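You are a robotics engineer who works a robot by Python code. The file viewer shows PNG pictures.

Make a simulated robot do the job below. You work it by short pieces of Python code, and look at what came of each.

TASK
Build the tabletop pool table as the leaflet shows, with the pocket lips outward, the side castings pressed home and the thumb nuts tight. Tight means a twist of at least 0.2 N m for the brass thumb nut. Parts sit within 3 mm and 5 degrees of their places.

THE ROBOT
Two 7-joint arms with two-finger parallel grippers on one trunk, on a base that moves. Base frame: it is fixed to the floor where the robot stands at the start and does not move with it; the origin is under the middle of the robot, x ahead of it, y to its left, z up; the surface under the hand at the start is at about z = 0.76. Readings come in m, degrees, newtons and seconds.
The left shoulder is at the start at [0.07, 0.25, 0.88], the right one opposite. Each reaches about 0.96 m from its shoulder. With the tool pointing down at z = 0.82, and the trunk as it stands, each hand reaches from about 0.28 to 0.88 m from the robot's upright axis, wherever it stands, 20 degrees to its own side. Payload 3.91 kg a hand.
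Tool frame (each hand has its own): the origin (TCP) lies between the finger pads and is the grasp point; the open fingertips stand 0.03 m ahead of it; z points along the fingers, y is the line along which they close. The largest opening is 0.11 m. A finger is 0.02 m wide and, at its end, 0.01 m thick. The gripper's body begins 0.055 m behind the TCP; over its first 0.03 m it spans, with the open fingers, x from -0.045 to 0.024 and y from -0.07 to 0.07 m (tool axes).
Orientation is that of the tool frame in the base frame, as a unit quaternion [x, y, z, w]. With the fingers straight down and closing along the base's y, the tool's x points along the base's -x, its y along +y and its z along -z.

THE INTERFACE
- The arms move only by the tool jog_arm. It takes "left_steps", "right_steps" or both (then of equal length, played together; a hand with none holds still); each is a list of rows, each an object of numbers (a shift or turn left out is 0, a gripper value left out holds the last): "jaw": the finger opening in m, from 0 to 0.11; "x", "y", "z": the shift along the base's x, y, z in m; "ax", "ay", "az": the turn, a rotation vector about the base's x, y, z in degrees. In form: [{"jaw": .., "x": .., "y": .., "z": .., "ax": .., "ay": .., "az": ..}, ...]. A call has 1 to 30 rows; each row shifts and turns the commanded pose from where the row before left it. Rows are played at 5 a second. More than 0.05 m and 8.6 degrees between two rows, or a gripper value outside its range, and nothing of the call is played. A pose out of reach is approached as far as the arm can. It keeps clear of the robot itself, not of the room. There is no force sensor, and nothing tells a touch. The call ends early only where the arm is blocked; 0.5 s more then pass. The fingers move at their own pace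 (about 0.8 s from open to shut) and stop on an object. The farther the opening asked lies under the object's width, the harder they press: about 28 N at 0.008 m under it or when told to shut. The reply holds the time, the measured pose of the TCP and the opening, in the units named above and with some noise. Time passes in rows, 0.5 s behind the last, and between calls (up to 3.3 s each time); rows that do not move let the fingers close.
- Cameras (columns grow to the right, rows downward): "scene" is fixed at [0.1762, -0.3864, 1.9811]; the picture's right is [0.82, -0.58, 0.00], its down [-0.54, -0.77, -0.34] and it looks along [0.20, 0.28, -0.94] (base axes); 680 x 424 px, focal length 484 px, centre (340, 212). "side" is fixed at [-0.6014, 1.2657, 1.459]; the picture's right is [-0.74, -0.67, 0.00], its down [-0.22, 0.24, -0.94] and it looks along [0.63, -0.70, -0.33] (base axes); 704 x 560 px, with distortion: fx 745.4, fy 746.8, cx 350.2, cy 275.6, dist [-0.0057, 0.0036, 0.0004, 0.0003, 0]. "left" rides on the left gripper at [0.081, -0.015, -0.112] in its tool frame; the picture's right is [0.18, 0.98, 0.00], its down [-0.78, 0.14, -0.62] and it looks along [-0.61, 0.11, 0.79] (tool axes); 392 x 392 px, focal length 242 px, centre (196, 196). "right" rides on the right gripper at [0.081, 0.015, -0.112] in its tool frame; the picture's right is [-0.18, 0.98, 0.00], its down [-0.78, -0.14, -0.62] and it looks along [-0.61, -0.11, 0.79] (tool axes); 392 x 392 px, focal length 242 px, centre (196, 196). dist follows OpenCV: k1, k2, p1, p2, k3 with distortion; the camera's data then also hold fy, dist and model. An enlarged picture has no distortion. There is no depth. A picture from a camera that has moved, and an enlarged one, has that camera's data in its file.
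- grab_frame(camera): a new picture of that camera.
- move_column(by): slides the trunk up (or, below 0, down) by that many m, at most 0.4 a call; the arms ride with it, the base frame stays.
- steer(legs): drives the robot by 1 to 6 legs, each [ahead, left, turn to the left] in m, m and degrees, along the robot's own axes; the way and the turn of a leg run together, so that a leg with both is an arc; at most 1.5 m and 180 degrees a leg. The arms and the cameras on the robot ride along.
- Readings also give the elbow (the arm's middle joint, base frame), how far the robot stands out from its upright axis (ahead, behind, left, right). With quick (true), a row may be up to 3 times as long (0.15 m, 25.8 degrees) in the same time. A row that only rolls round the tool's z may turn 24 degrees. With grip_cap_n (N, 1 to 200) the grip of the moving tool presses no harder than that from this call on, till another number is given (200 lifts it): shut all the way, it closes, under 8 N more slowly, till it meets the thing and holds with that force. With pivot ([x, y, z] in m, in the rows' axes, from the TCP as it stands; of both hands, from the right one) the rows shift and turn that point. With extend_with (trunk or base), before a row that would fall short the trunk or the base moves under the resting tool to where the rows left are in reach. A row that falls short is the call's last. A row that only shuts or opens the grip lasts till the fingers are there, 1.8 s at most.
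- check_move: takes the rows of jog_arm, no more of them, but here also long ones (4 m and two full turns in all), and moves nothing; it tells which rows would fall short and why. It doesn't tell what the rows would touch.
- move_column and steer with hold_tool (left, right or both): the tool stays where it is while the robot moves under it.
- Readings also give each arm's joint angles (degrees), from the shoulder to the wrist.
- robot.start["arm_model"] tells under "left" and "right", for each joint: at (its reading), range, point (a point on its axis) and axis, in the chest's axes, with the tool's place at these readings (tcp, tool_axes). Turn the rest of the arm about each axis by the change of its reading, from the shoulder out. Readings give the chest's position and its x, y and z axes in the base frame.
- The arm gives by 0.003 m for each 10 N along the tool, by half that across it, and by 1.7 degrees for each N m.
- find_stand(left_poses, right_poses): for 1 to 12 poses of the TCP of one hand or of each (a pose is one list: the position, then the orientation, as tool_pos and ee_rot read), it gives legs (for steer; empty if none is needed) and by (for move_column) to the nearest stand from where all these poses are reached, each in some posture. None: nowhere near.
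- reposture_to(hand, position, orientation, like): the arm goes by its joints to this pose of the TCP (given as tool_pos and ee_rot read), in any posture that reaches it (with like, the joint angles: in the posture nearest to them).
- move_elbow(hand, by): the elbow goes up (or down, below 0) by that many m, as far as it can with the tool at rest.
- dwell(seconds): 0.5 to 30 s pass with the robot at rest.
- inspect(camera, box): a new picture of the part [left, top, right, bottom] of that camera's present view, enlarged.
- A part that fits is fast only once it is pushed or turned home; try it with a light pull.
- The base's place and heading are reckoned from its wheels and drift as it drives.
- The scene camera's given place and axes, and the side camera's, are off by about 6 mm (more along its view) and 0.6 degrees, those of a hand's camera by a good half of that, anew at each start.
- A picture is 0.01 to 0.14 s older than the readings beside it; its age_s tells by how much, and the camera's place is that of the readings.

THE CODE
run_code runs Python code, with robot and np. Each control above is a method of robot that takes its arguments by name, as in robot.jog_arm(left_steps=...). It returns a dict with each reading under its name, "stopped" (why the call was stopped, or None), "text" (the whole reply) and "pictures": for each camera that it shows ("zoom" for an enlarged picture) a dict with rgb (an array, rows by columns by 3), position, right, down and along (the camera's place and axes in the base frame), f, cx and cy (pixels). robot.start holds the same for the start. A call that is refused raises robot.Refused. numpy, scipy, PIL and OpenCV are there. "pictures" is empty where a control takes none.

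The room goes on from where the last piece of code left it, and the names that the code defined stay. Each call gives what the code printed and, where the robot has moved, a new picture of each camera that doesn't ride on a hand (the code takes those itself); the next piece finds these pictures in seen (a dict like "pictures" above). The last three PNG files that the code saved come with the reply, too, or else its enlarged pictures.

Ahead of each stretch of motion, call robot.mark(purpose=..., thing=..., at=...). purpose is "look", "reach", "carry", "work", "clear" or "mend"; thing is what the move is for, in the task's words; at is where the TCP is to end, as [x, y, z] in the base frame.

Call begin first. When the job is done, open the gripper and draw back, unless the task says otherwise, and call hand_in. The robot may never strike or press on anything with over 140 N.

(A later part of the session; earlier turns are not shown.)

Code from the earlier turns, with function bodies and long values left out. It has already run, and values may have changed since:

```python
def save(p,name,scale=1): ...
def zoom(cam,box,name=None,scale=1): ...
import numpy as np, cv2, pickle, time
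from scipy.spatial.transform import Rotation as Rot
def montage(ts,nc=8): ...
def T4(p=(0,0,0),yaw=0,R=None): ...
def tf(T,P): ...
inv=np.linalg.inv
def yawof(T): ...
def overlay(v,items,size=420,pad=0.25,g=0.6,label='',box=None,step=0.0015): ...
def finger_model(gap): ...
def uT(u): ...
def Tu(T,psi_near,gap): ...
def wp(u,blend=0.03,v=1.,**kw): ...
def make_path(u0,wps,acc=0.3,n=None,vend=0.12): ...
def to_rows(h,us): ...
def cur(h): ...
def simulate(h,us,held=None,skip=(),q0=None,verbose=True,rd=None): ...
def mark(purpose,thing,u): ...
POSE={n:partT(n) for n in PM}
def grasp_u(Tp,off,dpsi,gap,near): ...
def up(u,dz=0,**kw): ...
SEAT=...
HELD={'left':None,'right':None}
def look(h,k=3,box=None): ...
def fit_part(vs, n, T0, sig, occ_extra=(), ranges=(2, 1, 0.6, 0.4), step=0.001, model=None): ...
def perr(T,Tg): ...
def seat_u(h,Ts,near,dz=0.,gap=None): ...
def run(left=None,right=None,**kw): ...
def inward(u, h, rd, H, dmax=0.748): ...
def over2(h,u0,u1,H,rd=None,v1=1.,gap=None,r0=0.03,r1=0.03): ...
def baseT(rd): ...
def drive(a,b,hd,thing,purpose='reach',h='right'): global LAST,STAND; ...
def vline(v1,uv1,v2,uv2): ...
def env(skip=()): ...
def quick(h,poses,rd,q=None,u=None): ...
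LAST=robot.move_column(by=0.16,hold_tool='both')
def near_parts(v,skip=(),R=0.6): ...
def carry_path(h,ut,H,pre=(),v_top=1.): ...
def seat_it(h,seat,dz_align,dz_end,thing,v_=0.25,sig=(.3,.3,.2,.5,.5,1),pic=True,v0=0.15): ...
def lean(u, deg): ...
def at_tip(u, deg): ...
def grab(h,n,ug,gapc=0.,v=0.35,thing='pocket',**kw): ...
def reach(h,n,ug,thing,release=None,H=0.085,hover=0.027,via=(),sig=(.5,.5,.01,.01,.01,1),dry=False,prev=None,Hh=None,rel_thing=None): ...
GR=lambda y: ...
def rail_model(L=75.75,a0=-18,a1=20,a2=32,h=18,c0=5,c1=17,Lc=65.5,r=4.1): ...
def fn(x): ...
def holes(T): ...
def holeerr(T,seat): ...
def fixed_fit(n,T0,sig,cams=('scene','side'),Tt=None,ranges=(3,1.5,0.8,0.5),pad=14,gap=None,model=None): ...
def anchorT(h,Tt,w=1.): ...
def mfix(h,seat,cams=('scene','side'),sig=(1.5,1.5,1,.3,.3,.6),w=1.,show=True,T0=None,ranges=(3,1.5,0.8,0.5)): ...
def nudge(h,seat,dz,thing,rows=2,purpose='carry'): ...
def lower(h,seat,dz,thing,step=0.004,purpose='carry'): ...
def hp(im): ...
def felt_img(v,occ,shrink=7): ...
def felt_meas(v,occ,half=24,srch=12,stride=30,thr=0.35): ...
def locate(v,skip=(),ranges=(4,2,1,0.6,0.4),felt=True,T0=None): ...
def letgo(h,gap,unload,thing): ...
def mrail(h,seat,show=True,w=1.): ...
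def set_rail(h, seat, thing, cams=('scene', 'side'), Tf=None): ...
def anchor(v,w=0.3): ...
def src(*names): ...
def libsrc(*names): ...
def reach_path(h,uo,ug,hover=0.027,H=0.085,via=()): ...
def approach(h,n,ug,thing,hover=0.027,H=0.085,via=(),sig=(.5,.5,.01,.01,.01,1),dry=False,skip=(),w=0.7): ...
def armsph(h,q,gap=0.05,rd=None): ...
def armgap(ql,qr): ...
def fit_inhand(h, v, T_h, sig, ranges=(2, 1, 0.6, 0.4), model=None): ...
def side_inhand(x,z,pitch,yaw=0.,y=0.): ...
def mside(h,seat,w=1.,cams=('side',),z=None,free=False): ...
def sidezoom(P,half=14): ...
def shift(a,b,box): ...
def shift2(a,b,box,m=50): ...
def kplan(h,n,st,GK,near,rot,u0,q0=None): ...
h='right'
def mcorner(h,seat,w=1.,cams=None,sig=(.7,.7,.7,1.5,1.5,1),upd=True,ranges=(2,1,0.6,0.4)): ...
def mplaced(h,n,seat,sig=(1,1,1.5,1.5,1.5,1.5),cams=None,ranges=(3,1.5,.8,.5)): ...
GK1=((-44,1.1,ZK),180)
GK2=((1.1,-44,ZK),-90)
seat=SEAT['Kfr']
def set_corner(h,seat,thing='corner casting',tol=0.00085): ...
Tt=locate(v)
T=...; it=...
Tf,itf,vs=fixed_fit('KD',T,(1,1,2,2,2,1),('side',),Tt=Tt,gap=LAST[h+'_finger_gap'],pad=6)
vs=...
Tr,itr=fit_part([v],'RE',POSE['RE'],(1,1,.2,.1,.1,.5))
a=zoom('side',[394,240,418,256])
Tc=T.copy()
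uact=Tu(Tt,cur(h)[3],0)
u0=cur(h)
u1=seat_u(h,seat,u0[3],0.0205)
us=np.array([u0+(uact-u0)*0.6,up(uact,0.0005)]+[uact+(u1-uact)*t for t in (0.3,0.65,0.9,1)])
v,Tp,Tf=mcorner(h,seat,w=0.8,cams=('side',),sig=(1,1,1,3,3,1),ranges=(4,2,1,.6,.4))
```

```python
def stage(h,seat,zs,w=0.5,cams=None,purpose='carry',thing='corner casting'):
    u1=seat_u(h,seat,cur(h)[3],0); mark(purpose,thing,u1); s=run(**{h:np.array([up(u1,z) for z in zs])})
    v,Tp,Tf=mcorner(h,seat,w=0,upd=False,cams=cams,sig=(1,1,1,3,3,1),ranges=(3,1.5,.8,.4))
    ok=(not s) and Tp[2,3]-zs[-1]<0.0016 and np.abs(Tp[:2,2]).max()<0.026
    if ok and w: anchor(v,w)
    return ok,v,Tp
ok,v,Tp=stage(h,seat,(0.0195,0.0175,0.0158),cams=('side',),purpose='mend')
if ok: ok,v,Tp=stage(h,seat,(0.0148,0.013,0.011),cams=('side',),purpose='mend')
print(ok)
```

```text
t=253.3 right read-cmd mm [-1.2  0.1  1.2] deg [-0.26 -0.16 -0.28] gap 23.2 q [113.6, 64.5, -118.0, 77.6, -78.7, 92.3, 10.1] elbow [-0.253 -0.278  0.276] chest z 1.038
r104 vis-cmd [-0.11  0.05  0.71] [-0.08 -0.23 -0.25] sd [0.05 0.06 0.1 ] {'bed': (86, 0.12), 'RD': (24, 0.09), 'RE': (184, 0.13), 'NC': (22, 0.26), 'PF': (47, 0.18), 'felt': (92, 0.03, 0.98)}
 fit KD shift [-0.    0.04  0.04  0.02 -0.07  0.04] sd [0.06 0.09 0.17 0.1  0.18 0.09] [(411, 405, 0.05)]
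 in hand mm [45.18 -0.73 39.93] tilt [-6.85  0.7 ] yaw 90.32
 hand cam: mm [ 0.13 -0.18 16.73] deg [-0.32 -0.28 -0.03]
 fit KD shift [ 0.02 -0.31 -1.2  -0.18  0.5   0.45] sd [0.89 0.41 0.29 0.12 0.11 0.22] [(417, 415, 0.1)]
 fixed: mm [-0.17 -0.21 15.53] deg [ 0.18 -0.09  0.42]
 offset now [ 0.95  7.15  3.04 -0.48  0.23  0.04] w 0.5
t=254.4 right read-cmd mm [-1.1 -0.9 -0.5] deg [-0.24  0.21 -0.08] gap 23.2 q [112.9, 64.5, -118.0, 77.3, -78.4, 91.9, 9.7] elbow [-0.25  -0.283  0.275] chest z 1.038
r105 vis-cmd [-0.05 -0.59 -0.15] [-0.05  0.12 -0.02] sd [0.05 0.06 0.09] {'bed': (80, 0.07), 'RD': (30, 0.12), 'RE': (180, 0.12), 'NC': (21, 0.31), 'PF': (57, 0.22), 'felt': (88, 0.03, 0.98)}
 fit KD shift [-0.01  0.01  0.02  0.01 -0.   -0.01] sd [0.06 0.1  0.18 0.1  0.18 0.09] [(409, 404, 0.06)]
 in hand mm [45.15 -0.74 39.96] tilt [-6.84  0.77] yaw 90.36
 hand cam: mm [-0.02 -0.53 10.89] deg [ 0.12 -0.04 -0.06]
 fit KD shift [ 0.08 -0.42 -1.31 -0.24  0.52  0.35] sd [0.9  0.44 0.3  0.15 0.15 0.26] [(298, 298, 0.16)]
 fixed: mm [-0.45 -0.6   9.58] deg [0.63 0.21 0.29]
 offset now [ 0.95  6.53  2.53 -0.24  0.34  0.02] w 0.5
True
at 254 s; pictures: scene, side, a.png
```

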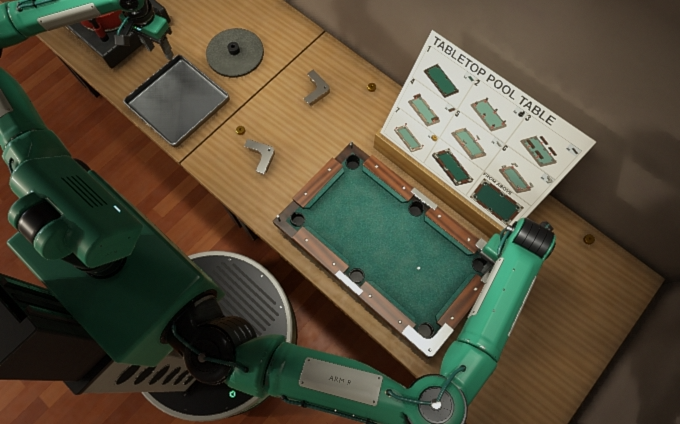

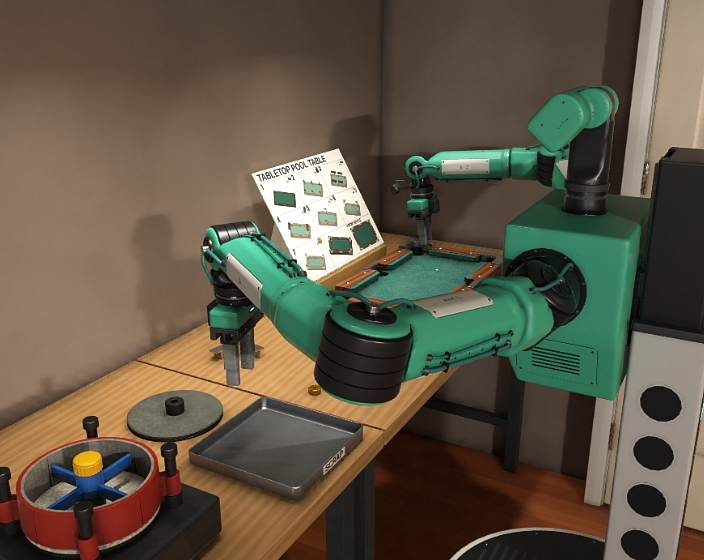

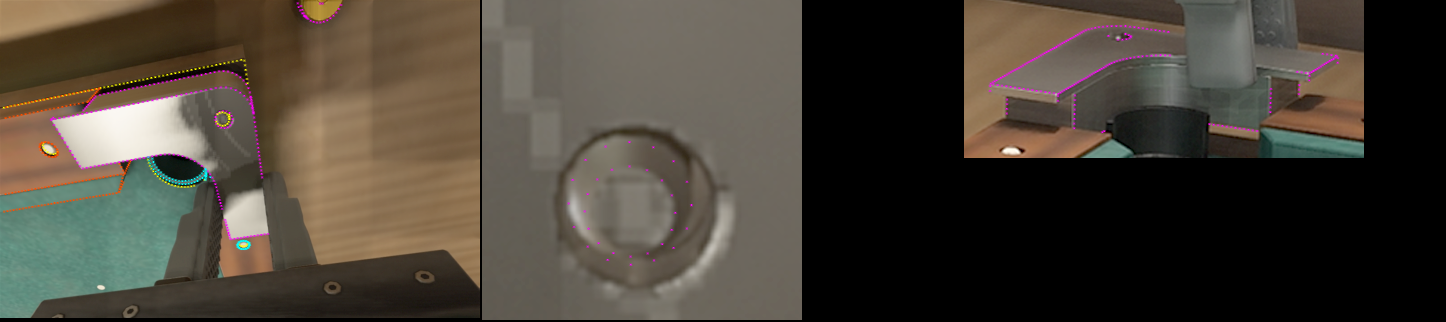

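```python
ok,v,Tp=stage(h,seat,(0.008,0.005,0.0025,0.001),w=0)
if ok:
    HELD[h]=None; POSE['KD']=seat.copy(); letgo(h,0.036,0.002,'corner casting')
    v,T=mplaced(h,'KD',seat)
    Tf,itf,vs=fixed_fit('KD',seat,(1,1,2,1,1,1),('side',),Tt=v['Tt'],gap=0.036,pad=6); print(perr(Tf,seat)); save(overlay(vs[0],[itf[0]],size=600,pad=0.2),'b.png')
```

```text
t=255.4 right read-cmd mm [-1.  -2.   0.5] deg [-0.13  0.19 -0.2 ] gap 23.2 q [112.0, 64.6, -118.0, 77.4, -78.6, 90.9, 9.7] elbow [-0.252 -0.279  0.268] chest z 1.038
r106 vis-cmd [-0.1  -0.59  1.  ] [ 0.01  0.15 -0.07] sd [0.04 0.05 0.09] {'bed': (89, 0.08), 'RD': (28, 0.16), 'RE': (175, 0.09), 'NC': (25, 0.22), 'PF': (62, 0.16), 'felt': (69, 0.04, 0.98)}
 fit KD shift [-0.02 -0.   -0.01  0.01  0.05 -0.02] sd [0.06 0.09 0.18 0.1  0.18 0.09] [(404, 402, 0.05)]
 in hand mm [45.14 -0.74 39.99] tilt [-6.83  0.82] yaw 90.36
 hand cam: mm [-0.05 -0.45  2.04] deg [ 0.2  -0.07 -0.02]
t=256.1 right read-cmd mm [-2.5 -4.8  0.3] deg [-0.24 -0.26 -0.14] gap 34.6 q [114.3, 64.2, -120.8, 77.5, -78.0, 90.6, 9.6] elbow [-0.252 -0.28   0.272] chest z 1.035
r107 vis-cmd [-1.07 -3.39  0.88] [ 0.03 -0.44 -0.12] sd [0.04 0.05 0.08] {'bed': (180, 0.1), 'RD': (99, 0.14), 'RE': (169, 0.1), 'NC': (24, 0.23), 'PF': (48, 0.34), 'felt': (62, 0.04, 0.98)}
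 fit KD shift [ 0.25 -0.09  0.32  0.26 -0.06 -0.09] sd [0.06 0.08 0.17 0.11 0.17 0.08] [(472, 471, 0.09)]
KD hand cam mm [-0.09 -0.25  0.32] deg [-0.06 -0.26 -0.09]
 fit KD shift [-0.02 -0.33 -0.64  0.1  -0.03  0.04] sd [0.9  0.44 0.3  0.12 0.12 0.27] [(255, 254, 0.1)]
mm [-0.33  0.02 -0.64] deg [-0.03 -0.1   0.04]
at 256 s; pictures: scene, side, a.png, b.png
```

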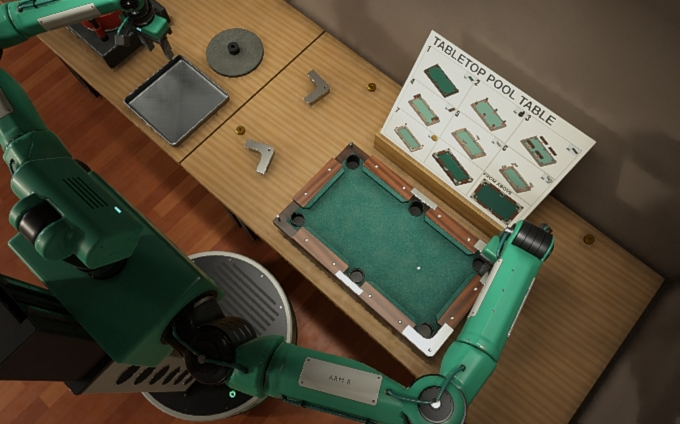

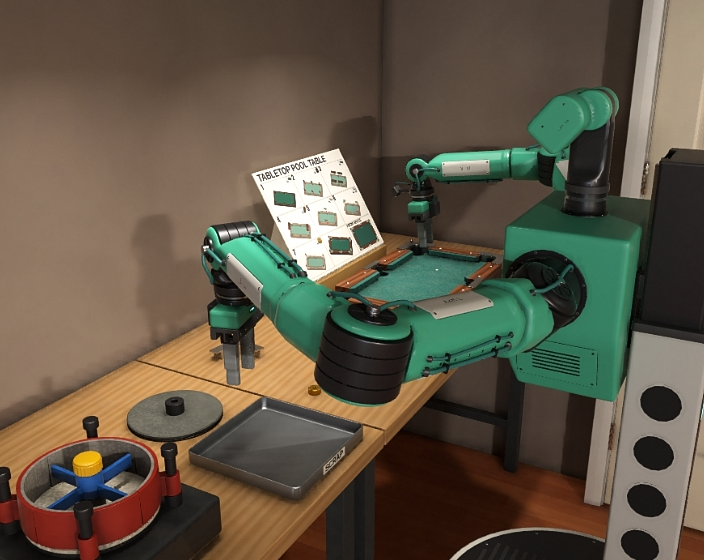

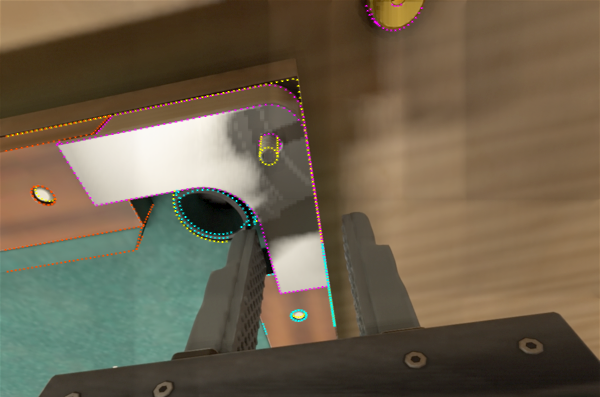

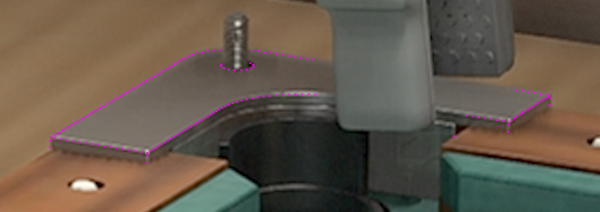

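```python
a=zoom('side',[410,238,434,258]); save(a,'b.png')
v=look(h); Tt=locate(v)
Tq,it=fit_part([v,vs[0]],'PF',POSE['PF'],(1,1,.5,1,1,4),occ_extra=[(finger_model(0.0346),Tt)]); print(perr(Tq,SEAT['Pfr']),perr(POSE['PF'],SEAT['Pfr']))
for sx in (-1,1):
    for y in (0.0173,0.0278): print((tf(Tt,[sx*.0108,-y,.0305])*1000).round(1),(tf(Tt,[sx*.0108,y,.0305])*1000).round(1))
save(zoom('right',[120,120,230,220]),'a.png'); print(LAST['text'])
```

```text
r108 vis-cmd [-0.95 -3.33  0.82] [ 0.08 -0.46 -0.05] sd [0.04 0.03 0.07] {'bed': (183, 0.1), 'RD': (98, 0.14), 'RE': (168, 0.08), 'KD': (251, 0.09), 'NC': (25, 0.24), 'PF': (48, 0.37), 'felt': (62, 0.05, 0.98)}
 fit PF shift [-0.43 -0.61  0.23 -0.81  0.09 -2.  ] sd [0.1  0.13 0.07 0.22 0.15 0.85] [(144, 116, 0.07), (212, 208, 0.24)]
mm [0.43 0.1  0.23] deg [-0.51  0.64 -1.58] mm [1.16 0.23 0.  ] deg [0.   0.   0.42]
[  81.5 -224.2   19.5] [  81.8 -258.8   20.3]
[  81.4 -213.7   19.3] [  81.9 -269.3   20.5]
[ 102.9 -224.1   17. ] [ 103.3 -258.7   17.7]
[ 102.8 -213.6   16.8] [ 103.4 -269.2   17.9]
time_s: 256.1
left_tool_pos: [0.2668, 0.5844, 0.9395]
left_ee_rot: [-0.24, 0.971, 0.001, -0.001]
left_finger_gap: 0.0506
left_joint angles: [131.0, 77.5, -121.5, 112.0, 100.9, -95.0, 47.3]
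left_elbow: [-0.0922, 0.6858, 1.0961]
right_tool_pos: [0.6093, -0.3817, 0.8779]
right_ee_rot: [0.991, 0.116, -0.057, 0.016]
right_finger_gap: 0.0346
right_joint angles: [114.3, 64.2, -120.8, 77.5, -78.0, 90.6, 9.6]
right_elbow: [0.2805, -0.4976, 1.1019]
right joints allow a turn about the tool's z of: [160.0, -180.0]
trunk travel left (down, up): [-0.474, 0.466]
robot x, y, heading: [-0.0961, 0.0316, 12.9]
stands out: [0.715, 0.29, 0.713, 0.678]
chest position: [-0.0943, 0.0325, 1.0354]
chest axes: [[0.9738, 0.2274, -0.0027], [-0.2274, 0.9738, 0.0007], [0.0028, -0.0001, 1.0]]
at 256 s; pictures: b.png, a.png
```

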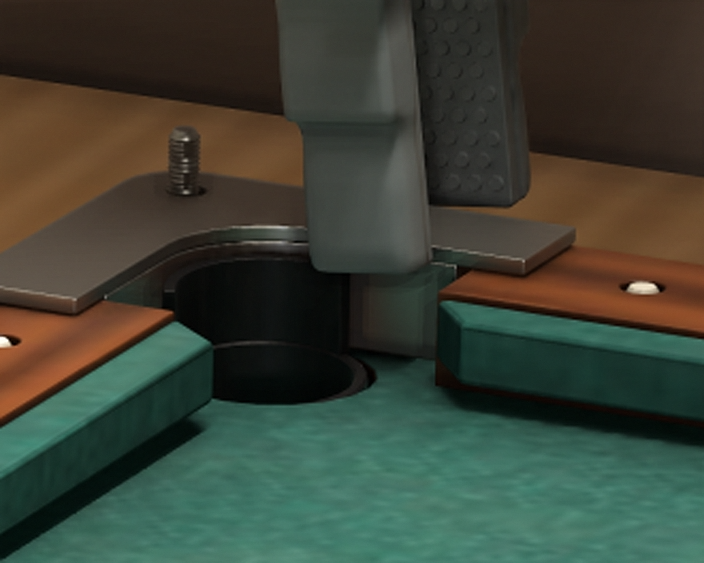

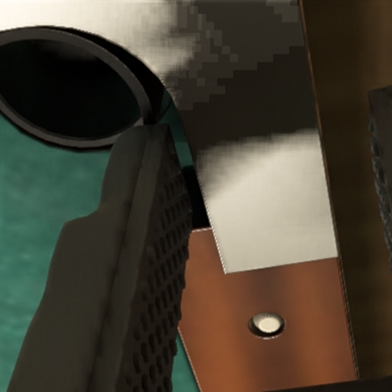

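```python
u0=cur('right'); uw=np.array([0.10,-0.26,0.105,-165,0,0,0.04])
pr=make_path(u0,[wp(u0,0.015,0.6,z=0.085),wp(uw)]); simulate('right',pr,skip=['KD'])
mark('clear','corner casting',uw); s=run(right=pr)
h='left'; ug=grasp_u(POSE['KB'],GK1[0],GK1[1],0.042,81)
p=reach_path(h,cur(h),ug,hover=0.02,H=0.088); Q_,EL=simulate(h,np.r_[p,[ug]],skip=['KB'])
r=robot.check_move(left_steps=to_rows(h,np.r_[p,[ug]])[0]); print(r['text'][:300])
if 'every row' in r['text']: v=approach(h,'KB',ug,'corner casting',hover=0.02,H=0.088)
Tq,it,vs=fixed_fit('PF',POSE['PF'],(1,1,.5,1,1,4),('scene','side'),pad=4); print('PF',perr(Tq,SEAT['Pfr']))
```

```text
right 6 rows; ikerr 0.0000 q_end [ 119.   66. -118.   76.  -79.   91.   -8.] margin [ 51.  81.  26.  67.  85.  22. 163.] elbow [-0.269 -0.288  0.282]
   close: ['finger-PF_1 5@0.0']
t=257.7 right read-cmd mm [-1.  -1.  -2.4] deg [-0.07  0.23  0.11] gap 39.1 q [118.2, 67.3, -116.6, 77.0, -79.5, 92.0, -7.6] elbow [-0.274 -0.291  0.279] chest z 1.035
left 18 rows; ikerr 0.0000 q_end [ 101.   16. -121.   57.  115.  -73.  115.] margin [40. 39. 25. 33. 46. 21. 57.] elbow [-0.045  0.668  0.269]
   close: []
every row is in reach
t=262.1 left read-cmd mm [ 0.1 -1.   1.3] deg [-0.12  0.   -0.01] gap 42.8 q [102.3, 17.5, -119.8, 59.0, 114.1, -74.5, 116.2] elbow [-0.051  0.677  0.282] chest z 1.036
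l109 vis-cmd [0.04 0.94 0.31] [-0.16  0.14  0.02] sd [0.11 0.11 0.17] {'KB': (263, 0.1)}
 offset now [-1.82  6.14  1.41  0.06  0.11  0.58] w 0.7
 fit KB shift [ 0.01 -0.   -0.   -0.   -0.   -0.01] sd [0.03 0.03 0.01 0.01 0.01 0.04] [(517, 514, 0.1)]
 fit PF shift [-0.62 -0.13 -0.06  1.31  0.29 -0.46] sd [0.35 0.29 0.49 0.46 0.58 0.49] [(306, 295, 0.29), None]
PF mm [ 0.63  0.58 -0.06] deg [ 1.14 -0.72 -0.04]
at 262 s; pictures: scene, side, a.png
```

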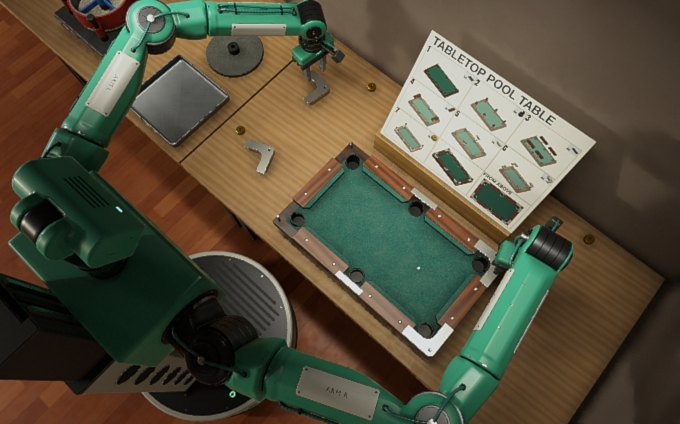

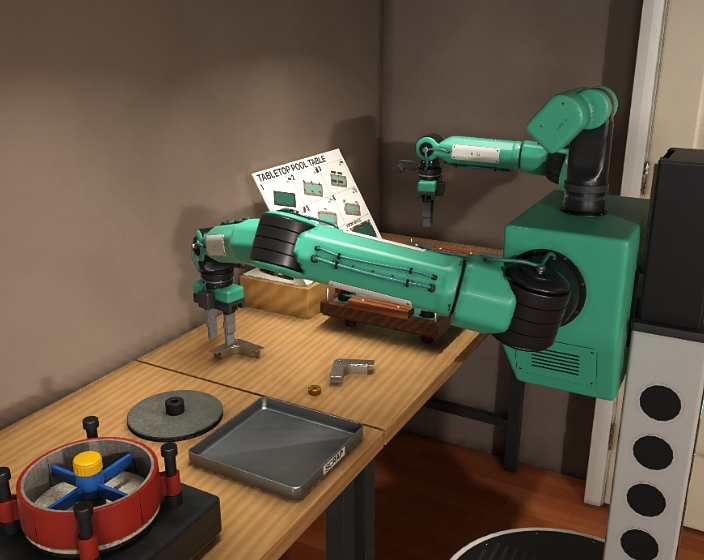

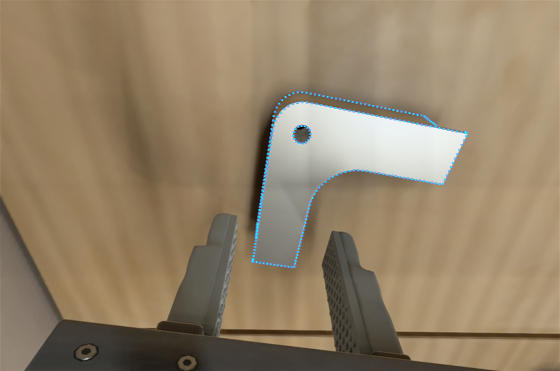

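```python
POSE['PF']=T4([.1056,-.2046,POSE['PF'][2,3]],-45.5)
ug=grasp_u(POSE['KB'],GK1[0],GK1[1],0.042,81)
s=grab(h,'KB',ug,gapc=0.,thing='corner casting')
v=look(h); Tt=locate(v); Th,it=fit_inhand(h,v,HELD[h][1],(1,1,1,.3,.3,1)); HELD[h]=('KB',Th)
seat=SEAT['Knl']; ut=seat_u(h,seat,-90,0.037); print(ut)
p=carry_path(h,ut,0.102); Q_,EL=simulate(h,p,held=HELD[h]); r=robot.check_move(left_steps=to_rows(h,p[::-1][::2][::-1])[0]); print(r['text'][:300])
if 'every row' in r['text'] and abs(LAST['left_finger_gap']-0.0232)<0.001 and abs(Th[2,3]-0.0465)<0.0015:
    mark('carry','corner casting',seat_u(h,seat,-90,0)); s=run(left=p)
    if not s: v,Tp,Tf=mcorner(h,seat,cams=('scene','side'))
```

```text
t=263.7 left read-cmd mm [ 2.2 -1.5  0.7] deg [-0.11  0.03  0.15] gap 23.1 q [100.8, 16.9, -120.8, 58.4, 114.2, -72.7, 116.0] elbow [-0.048  0.673  0.272] chest z 1.038
l110 vis-cmd [ 1.52 -0.36 -0.39] [-0.17 -0.02  0.15] sd [2. 2. 2.] {}
 fit KB shift [-0.09 -0.07  0.21  0.31 -0.09 -0.13] sd [0.08 0.06 0.18 0.15 0.11 0.07] [(418, 415, 0.09)]
 in hand mm [43.91  1.17 46.79] tilt [-0.1   0.31] yaw 0.14
[ -0.1383   0.1932   0.0839 -89.8652  -0.0952  -0.3111   0.    ]
left 28 rows; ikerr 0.0000 q_end [109.  -0. -95. 109. 106. -79.  18.] margin [57. 23. 26. 35. 47. 33. 56.] elbow [-0.049  0.547  0.339]
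   close: ['held-table 3@0.0', 'held-stud-11 5@27.5']
every row is in reach
t=269.8 left read-cmd mm [ 0.5 -2.4 -0.2] deg [0.06 0.33 0.19] gap 23.1 q [109.2, -1.0, -94.6, 109.0, 106.4, -79.7, 18.1] elbow [-0.05   0.543  0.338] chest z 1.038
l111 vis-cmd [-0.56 -1.94  0.82] [0.22 0.41 0.22] sd [0.06 0.06 0.12] {'bed': (130, 0.06), 'RA': (171, 0.09), 'RB': (30, 0.41), 'PB': (16, 0.14), 'felt': (151, 0.04, 0.98)}
 fit KB shift [ 0.3   0.17  0.43  0.32 -0.39 -0.25] sd [0.07 0.05 0.15 0.14 0.11 0.06] [(421, 416, 0.06)]
 in hand mm [44.22  1.   46.36] tilt [-0.49  0.63] yaw 0.39
 hand cam: mm [-1.08 -1.31 38.56] deg [ 0.8   0.54 -0.03]
 offset now [-2.39  3.91  2.14  0.35  0.11  0.85] w 1.0
 fit KB shift [-0.33 -0.23 -0.77 -0.5  -0.13  0.11] sd [0.19 0.15 0.09 0.14 0.23 0.24] [(36, 36, 0.08), (230, 230, 0.03)]
 fixed: mm [-0.86 -1.63 37.79] deg [0.93 0.04 0.08]
at 270 s; pictures: scene, side, a.png
```

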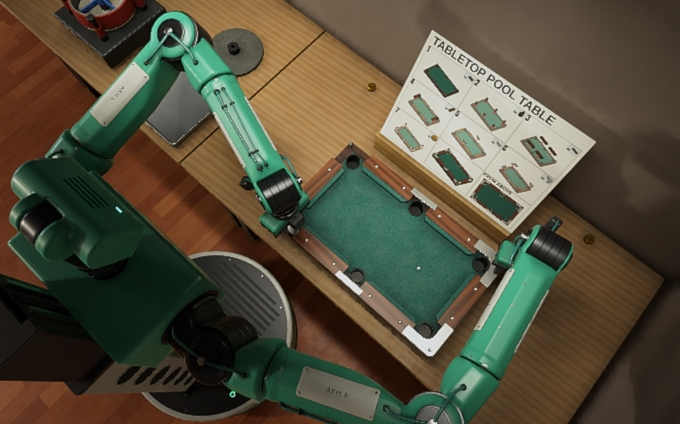

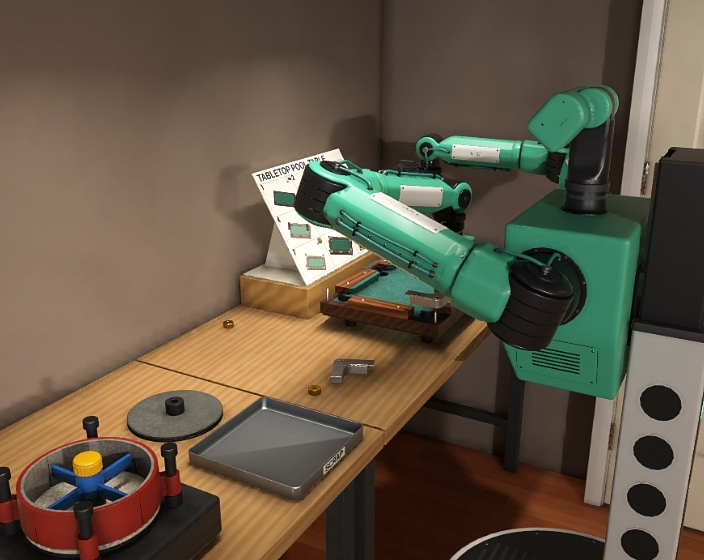

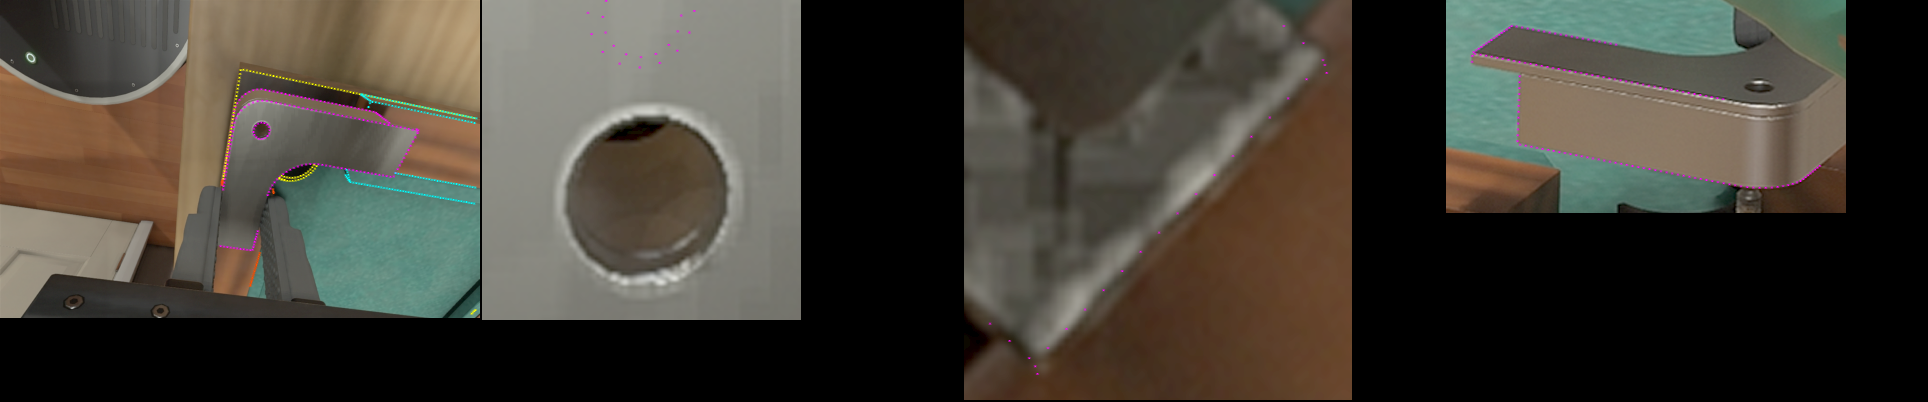

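```python
def set_corner(h,seat,thing='corner casting',tol=0.0008):
    st=seat.copy(); st[:2,3]+=np.sign(seat[:2,3])*[0.0001,0.0002]
    for i in range(3):
        nudge(h,st,0.0345,thing); v,Tp,_=mcorner(h,st,w=0.6,sig=(.5,.5,.1,.5,.5,.5))
        if np.linalg.norm((Tp[:3,3]-st[:3,3])[:2])<tol: break
    else: print('not aligned'); return False
    for zs in ((0.0328,0.031,0.028,0.024,0.0208),(0.0195,0.0175,0.0155),(0.0142,0.0126,0.011)):
        ok,v,Tp=stage(h,st,zs)
        if not ok: print('STUCK'); return False
    ok,v,Tp=stage(h,st,(0.008,0.005,0.002,0.0003),w=0); return ok
ok=set_corner(h,seat); print(ok)
```

```text
t=270.6 left read-cmd mm [2.1 0.2 0. ] deg [-0.03 -0.09 -0.13] gap 23.1 q [109.0, -0.5, -94.9, 109.8, 105.3, -78.9, 18.5] elbow [-0.052  0.549  0.337] chest z 1.038
l112 vis-cmd [ 0.83  0.17 -0.01] [-0.02  0.01  0.02] sd [0.06 0.07 0.13] {'bed': (135, 0.09), 'RA': (174, 0.09), 'RB': (26, 0.33), 'PB': (17, 0.22), 'felt': (148, 0.04, 0.98)}
 fit KB shift [ 0.03  0.05  0.03  0.12 -0.06 -0.03] sd [0.05 0.04 0.08 0.12 0.09 0.06] [(421, 417, 0.06)]
 in hand mm [44.24  0.95 46.33] tilt [-0.55  0.75] yaw 0.42
 hand cam: mm [ 0.78  0.2  34.53] deg [ 0.07  0.14 -0.05]
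 offset now [-1.56  4.08  2.13  0.35  0.14  0.82] w 0.6
t=271.1 left read-cmd mm [ 0.9 -0.5  1. ] deg [-0.13 -0.23 -0.31] gap 23.1 q [109.0, -0.2, -94.9, 110.2, 104.9, -78.6, 18.8] elbow [-0.05   0.551  0.338] chest z 1.038
l113 vis-cmd [ 0.48  0.83 -0.01] [-0.02 -0.29 -0.15] sd [0.06 0.06 0.13] {'bed': (130, 0.08), 'RA': (175, 0.09), 'RB': (27, 0.35), 'PB': (16, 0.2), 'felt': (149, 0.04, 0.98)}
 fit KB shift [ 0.01  0.01  0.03  0.09 -0.04  0.01] sd [0.05 0.04 0.08 0.11 0.09 0.06] [(421, 414, 0.05)]
 in hand mm [44.25  0.93 46.3 ] tilt [-0.59  0.84] yaw 0.41
 hand cam: mm [ 0.61  0.61 34.3 ] deg [-0.25 -0.05 -0.02]
 offset now [-1.42  4.85  2.12  0.06 -0.02  0.81] w 0.6
t=272.0 left read-cmd mm [-0.  -1.2 -0.8] deg [-0.12 -0.18 -0.22] gap 23.1 q [108.9, -0.4, -94.9, 110.1, 104.8, -78.5, 18.8] elbow [-0.049  0.551  0.337] chest z 1.038
l114 vis-cmd [ 0.24 -0.33 -0.78] [-0.04 -0.2  -0.03] sd [0.06 0.06 0.13] {'bed': (133, 0.08), 'RA': (176, 0.1), 'RB': (27, 0.34), 'PB': (17, 0.18), 'felt': (149, 0.04, 0.98)}
 fit KB shift [ 0.01  0.    0.02 -0.06  0.02 -0.03] sd [0.05 0.04 0.08 0.11 0.09 0.06] [(421, 417, 0.05)]
 in hand mm [44.26  0.93 46.28] tilt [-0.57  0.79] yaw 0.44
 hand cam: mm [ 0.29 -0.48 33.59] deg [-0.22 -0.08 -0.07]
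 offset now [-1.37  4.18  1.35 -0.02  0.01  0.78] w 0.6
t=273.3 left read-cmd mm [-0.3 -0.6 -0.3] deg [-0.15 -0.21 -0.27] gap 23.1 q [107.9, -0.6, -96.0, 110.5, 103.5, -77.7, 19.3] elbow [-0.047  0.549  0.33 ] chest z 1.038
l115 vis-cmd [-0.02  0.66 -0.08] [-0.07 -0.26 -0.03] sd [0.05 0.06 0.11] {'bed': (147, 0.09), 'RA': (208, 0.08), 'RB': (29, 0.29), 'PB': (22, 0.26), 'felt': (124, 0.04, 0.98)}
 fit KB shift [-0.    0.09  0.08 -0.12  0.02  0.07] sd [0.07 0.05 0.15 0.15 0.1  0.07] [(426, 423, 0.05)]
 in hand mm [44.26  0.85 46.2 ] tilt [-0.55  0.67] yaw 0.36
 hand cam: mm [-0.03  0.45 20.6 ] deg [-0.28 -0.15 -0.  ]
 offset now [-1.49  4.97  1.58 -0.2  -0.01  0.72] w 0.5
t=274.1 left read-cmd mm [0.8 0.4 1.8] deg [-0.07  0.01  0.19] gap 23.1 q [108.2, -0.9, -96.6, 109.9, 104.3, -77.3, 18.7] elbow [-0.049  0.549  0.331] chest z 1.037
l116 vis-cmd [ 0.49 -0.29  2.39] [-0.03  0.05  0.41] sd [0.05 0.06 0.11] {'bed': (145, 0.08), 'RA': (203, 0.07), 'RB': (32, 0.28), 'PB': (30, 0.19), 'felt': (109, 0.04, 0.98)}
 fit KB shift [-0.02  0.14  0.09 -0.26  0.04  0.13] sd [0.07 0.05 0.15 0.16 0.1  0.07] [(432, 429, 0.05)]
 in hand mm [44.24  0.8  46.19] tilt [-0.53  0.53] yaw 0.30
 hand cam: mm [ 0.05 -0.27 18.01] deg [0.01 0.15 0.1 ]
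STUCK
False
at 274 s; pictures: scene, side, a.png
```

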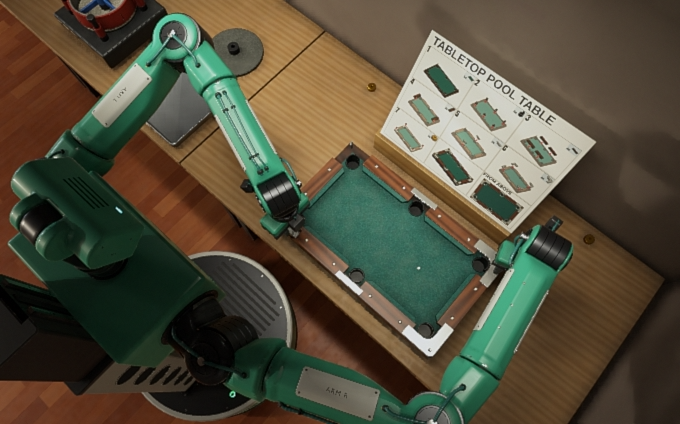

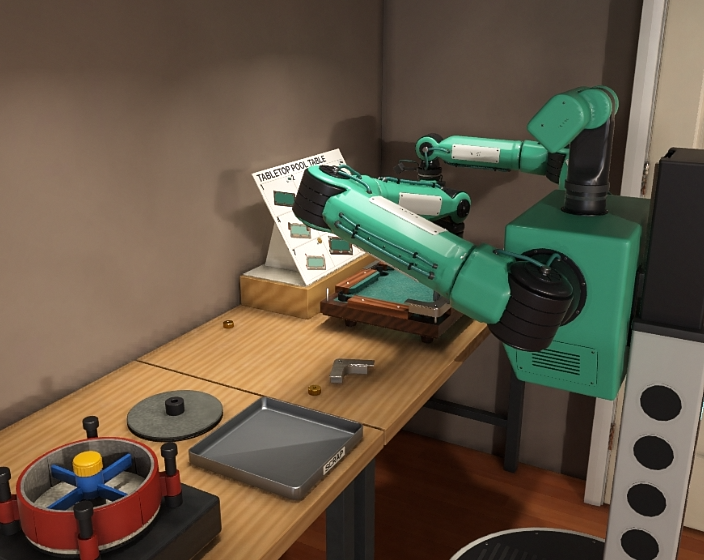

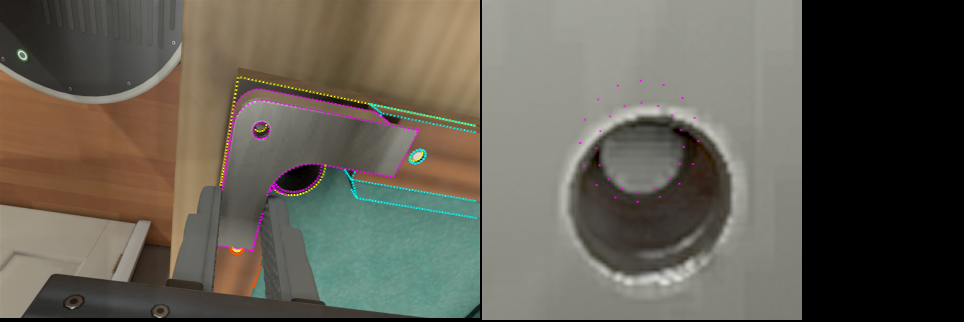

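```python
st=seat.copy(); st[:2,3]+=np.sign(seat[:2,3])*[0.0001,0.0009]
ok,v,Tp=stage(h,st,(0.0192,0.0192,0.0175,0.0155),purpose='mend',w=0); print(ok)
if ok:
    st[1,3]-=0.0003
    ok,v,Tp=stage(h,st,(0.0135,0.011),w=0.3)
if ok: ok,v,Tp=stage(h,st,(0.008,0.005,0.002,0.0003),w=0)
print(ok)
```

```text
t=275.2 left read-cmd mm [ 1.7 -0.7 -2. ] deg [-0.15  0.08  0.1 ] gap 23.1 q [108.0, -0.9, -96.8, 110.2, 103.9, -77.2, 18.9] elbow [-0.045  0.547  0.33 ] chest z 1.037
l117 vis-cmd [-0.06 -0.37 -0.36] [-0.07  0.14  0.4 ] sd [0.05 0.05 0.1 ] {'bed': (141, 0.08), 'RA': (201, 0.07), 'RB': (39, 0.28), 'PB': (32, 0.14), 'felt': (108, 0.04, 0.98)}
 fit KB shift [-0.03  0.07 -0.01 -0.24  0.04  0.12] sd [0.07 0.06 0.16 0.16 0.11 0.07] [(423, 421, 0.07)]
 in hand mm [44.23  0.86 46.29] tilt [-0.53  0.55] yaw 0.32
 hand cam: mm [-0.4  -0.29 15.22] deg [0.1  0.16 0.05]
True
t=276.0 left read-cmd mm [ 1.3 -1.2 -0.7] deg [-0.15  0.08  0.1 ] gap 23.1 q [107.6, -1.1, -97.3, 110.1, 103.4, -76.9, 19.1] elbow [-0.046  0.545  0.326] chest z 1.037
l118 vis-cmd [-0.01 -0.87 -1.  ] [-0.06  0.16  0.36] sd [0.05 0.05 0.09] {'bed': (150, 0.06), 'RA': (193, 0.08), 'RB': (38, 0.24), 'PB': (35, 0.13), 'felt': (92, 0.05, 0.98)}
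 fit KB shift [-0.03  0.02  0.   -0.11  0.03  0.09] sd [0.07 0.06 0.16 0.15 0.11 0.06] [(421, 418, 0.06)]
 in hand mm [44.24  0.92 46.27] tilt [-0.54  0.68] yaw 0.34
 hand cam: mm [-0.27 -0.77 10.11] deg [0.13 0.25 0.03]
 offset now [-1.48  3.78  0.62  0.09  0.37  0.69] w 0.3
t=277.0 left read-cmd mm [ 0.3 -0.5  0.3] deg [-0.24  0.06 -0.06] gap 23.1 q [107.0, -1.3, -98.1, 110.6, 102.1, -76.1, 19.7] elbow [-0.042  0.544  0.323] chest z 1.037
l119 vis-cmd [-0.51 -0.47  0.38] [-0.08 -0.05  0.12] sd [0.04 0.05 0.1 ] {'bed': (134, 0.05), 'RA': (184, 0.06), 'RB': (34, 0.19), 'PB': (52, 0.2), 'felt': (76, 0.05, 0.97)}
 fit KB shift [ 0.1   0.08  0.35  0.16 -0.18  0.06] sd [0.08 0.07 0.18 0.17 0.11 0.07] [(416, 397, 0.05)]
 in hand mm [44.36  0.86 45.92] tilt [-0.75  0.95] yaw 0.38
 hand cam: mm [-0.62 -0.42  0.99] deg [ 0.14  0.28 -0.02]
True
at 277 s; pictures: scene, side, a.png
```

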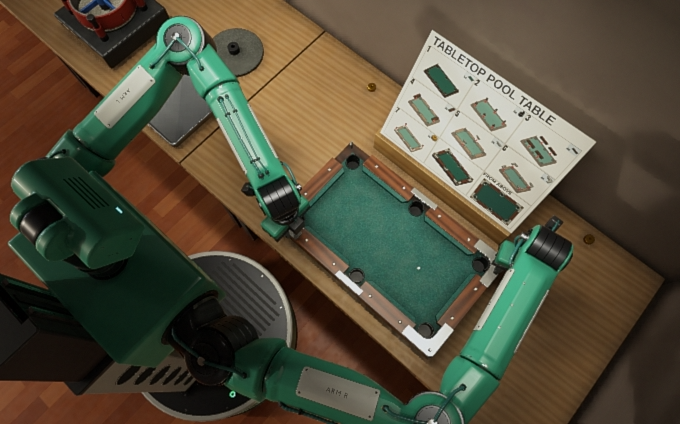

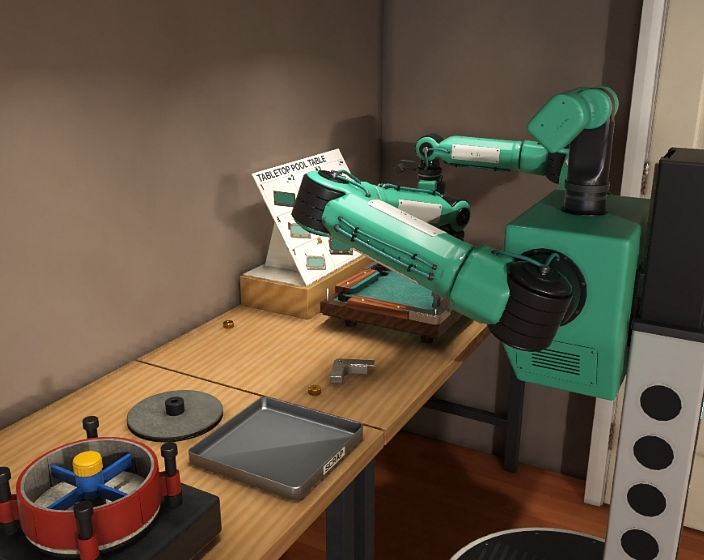

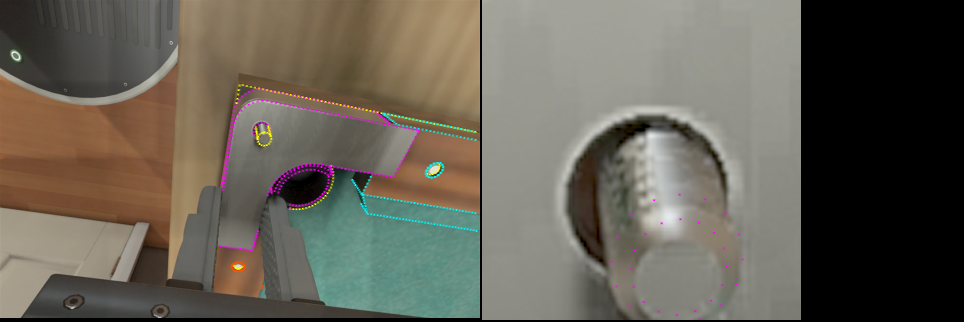

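```python
HELD[h]=None; POSE['KB']=seat.copy(); letgo(h,0.036,0.003,'corner casting')
v,T=mplaced(h,'KB',seat); POSE['KB']=T4([*T[:2,3],0],yawof(T))
ug=grasp_u(POSE['KA'],GK2[0],GK2[1],0.042,-157)
p=reach_path(h,cur(h),ug,hover=0.02,H=0.09); Q_,EL=simulate(h,np.r_[p,[ug]],skip=['KA','KB'])
r=robot.check_move(left_steps=to_rows(h,np.r_[p,[ug]])[0]); print(r['text'][:300])
if 'every row' in r['text'] and T[2,3]<0.0012: v=approach(h,'KA',ug,'corner casting',hover=0.02,H=0.09)
```

```text
t=277.7 left read-cmd mm [ 0.3 -1.  -1.6] deg [-0.24  0.06 -0.06] gap 36.3 q [107.1, -1.2, -97.9, 110.5, 102.4, -76.4, 19.5] elbow [-0.047  0.541  0.323] chest z 1.037
l120 vis-cmd [-0.33 -0.78 -0.32] [-0.09  0.01  0.17] sd [0.05 0.04 0.09] {'bed': (162, 0.07), 'RA': (187, 0.08), 'RB': (113, 0.18), 'PB': (59, 0.15), 'felt': (66, 0.04, 0.98)}
 fit KB shift [ 0.13  0.83  0.6   0.7  -0.45  0.  ] sd [0.07 0.06 0.17 0.16 0.11 0.06] [(510, 464, 0.07)]
KB hand cam mm [-0.83  0.13  0.6 ] deg [0.45 0.7  0.  ]
left 17 rows; ikerr 0.0000 q_end [  94.   32. -101.  120.   88.  -81.  -70.] margin [ 61.  22.  46.  24.  58.  28. 101.] elbow [-0.076  0.764  0.228]
   close: []
every row is in reach
t=281.5 left read-cmd mm [ 1.5 -1.3 -0.1] deg [ 0.07 -0.46 -0.05] gap 42.0 q [95.5, 31.9, -99.3, 119.8, 90.7, -81.7, -69.7] elbow [-0.078  0.769  0.237] chest z 1.038
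l121 vis-cmd [ 0.79 -0.79  0.52] [ 0.03 -0.43 -0.03] sd [0.11 0.14 0.16] {'KA': (252, 0.15), 'NA': (16, 0.14)}
 offset now [-0.69  3.59  1.84 -0.33  0.02  0.77] w 0.7
 fit KA shift [ 0.12 -0.04  0.    0.    0.   -0.15] sd [0.05 0.04 0.01 0.01 0.01 0.05] [(500, 494, 0.13)]
at 282 s; pictures: scene, side, a.png
```

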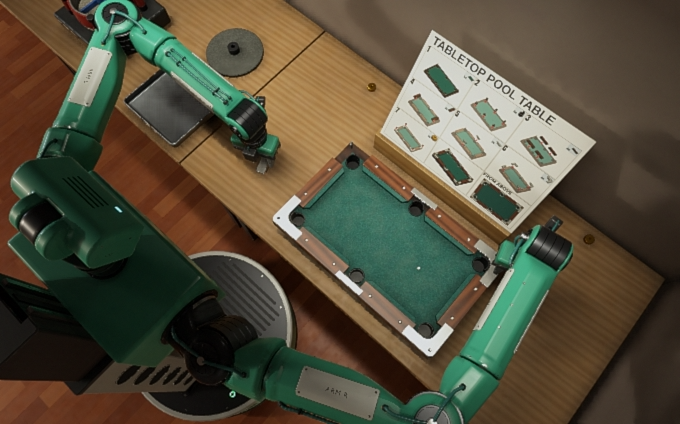

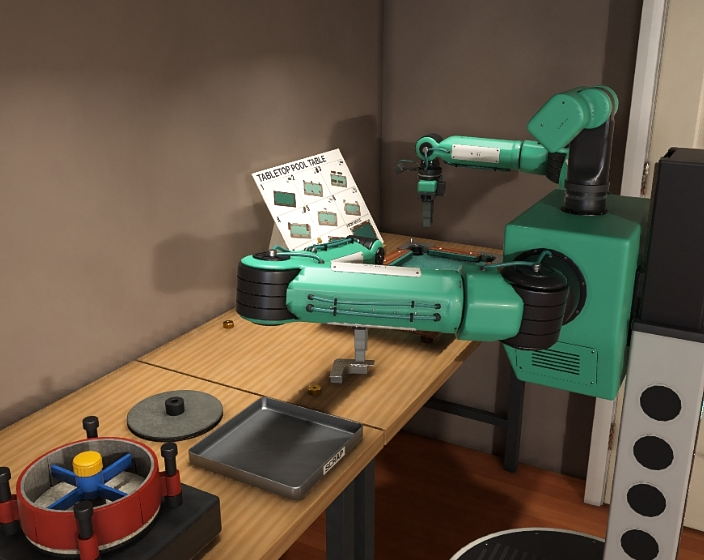

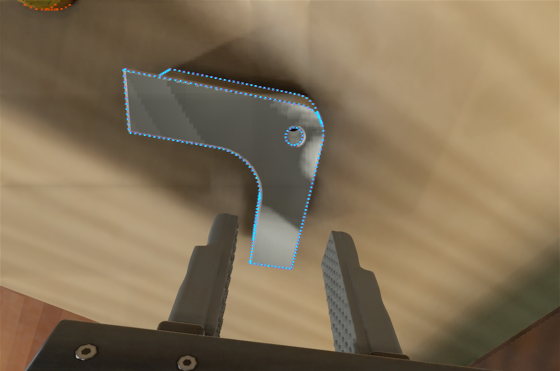

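```python
ug=grasp_u(POSE['KA'],GK2[0],GK2[1],0.042,-157)
s=grab(h,'KA',ug,gapc=0.,thing='corner casting')
v=look(h); Tt=locate(v); Th,it=fit_inhand(h,v,HELD[h][1],(1,1,1,.3,.3,1)); HELD[h]=('KA',Th)
seat=SEAT['Kfl']; ut=seat_u(h,seat,-90,0.037); print(ut)
p=carry_path(h,ut,0.102); Q_,EL=simulate(h,p,held=HELD[h]); r=robot.check_move(left_steps=to_rows(h,p)[0]); print(r['text'][:300])
if 'every row' in r['text'] and abs(LAST['left_finger_gap']-0.0232)<0.001 and abs(Th[2,3]-0.0465)<0.0015:
    mark('carry','corner casting',seat_u(h,seat,-90,0)); s=run(left=p)
    if not s: v,Tp,Tf=mcorner(h,seat,cams=('scene','side'))
```

```text
t=283.0 left read-cmd mm [ 1.3  0.4 -0.9] deg [-0.15  0.35 -0.1 ] gap 23.1 q [93.8, 31.4, -100.7, 119.6, 88.2, -81.0, -69.6] elbow [-0.078  0.765  0.227] chest z 1.038
l122 vis-cmd [ 0.02  0.25 -0.56] [-0.23  0.32 -0.17] sd [0.37 1.   1.73] {'NA': (15, 0.06)}
 fit KA shift [-0.02  0.37  0.48 -0.25 -0.05 -0.3 ] sd [0.05 0.07 0.15 0.12 0.19 0.07] [(410, 394, 0.09)]
 in hand mm [44.37 -1.12 46.52] tilt [ 0.25 -0.05] yaw 90.30
[  0.1384   0.1924   0.0833 -89.7008   0.2516   0.0506   0.    ]
left 15 rows; ikerr 0.0000 q_end [101.  -5. -98.  61. 104. -88. -25.] margin [ 66.  18.  46.  24.  59.  26. 101.] elbow [-0.038  0.517  0.284]
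   close: ['held-table 4@0.0', 'held-stud11 5@14.5']
every row is in reach
t=286.6 left read-cmd mm [ 0.2  0.1 -2.6] deg [0.06 0.27 0.21] gap 23.1 q [101.4, -4.7, -98.1, 61.4, 104.2, -88.0, -24.6] elbow [-0.038  0.523  0.285] chest z 1.037
l123 vis-cmd [ 0.14  0.59 -2.71] [0.09 0.24 0.35] sd [0.06 0.07 0.12] {'bed': (117, 0.07), 'RA': (198, 0.1), 'RC': (53, 0.21), 'PD': (49, 0.3), 'felt': (128, 0.03, 0.97)}
 fit KA shift [ 0.3   0.33  0.35  0.39 -0.83  0.32] sd [0.04 0.07 0.15 0.11 0.21 0.07] [(398, 396, 0.04)]
 in hand mm [44.7  -0.82 46.17] tilt [-0.14 -0.88] yaw 89.98
 hand cam: mm [ 0.09  1.11 34.84] deg [ 0.64 -0.48  0.41]
 offset now [-0.78  4.42 -1.03  0.11  0.14  0.85] w 1.0
 fit KA shift [ 0.28 -0.06  0.22 -0.28  0.61 -0.01] sd [0.09 0.16 0.07 0.2  0.09 0.13] [(167, 166, 0.13), (376, 375, 0.16)]
 fixed: mm [ 0.37  1.05 35.06] deg [0.36 0.13 0.4 ]
at 287 s; pictures: scene, side, a.png
```

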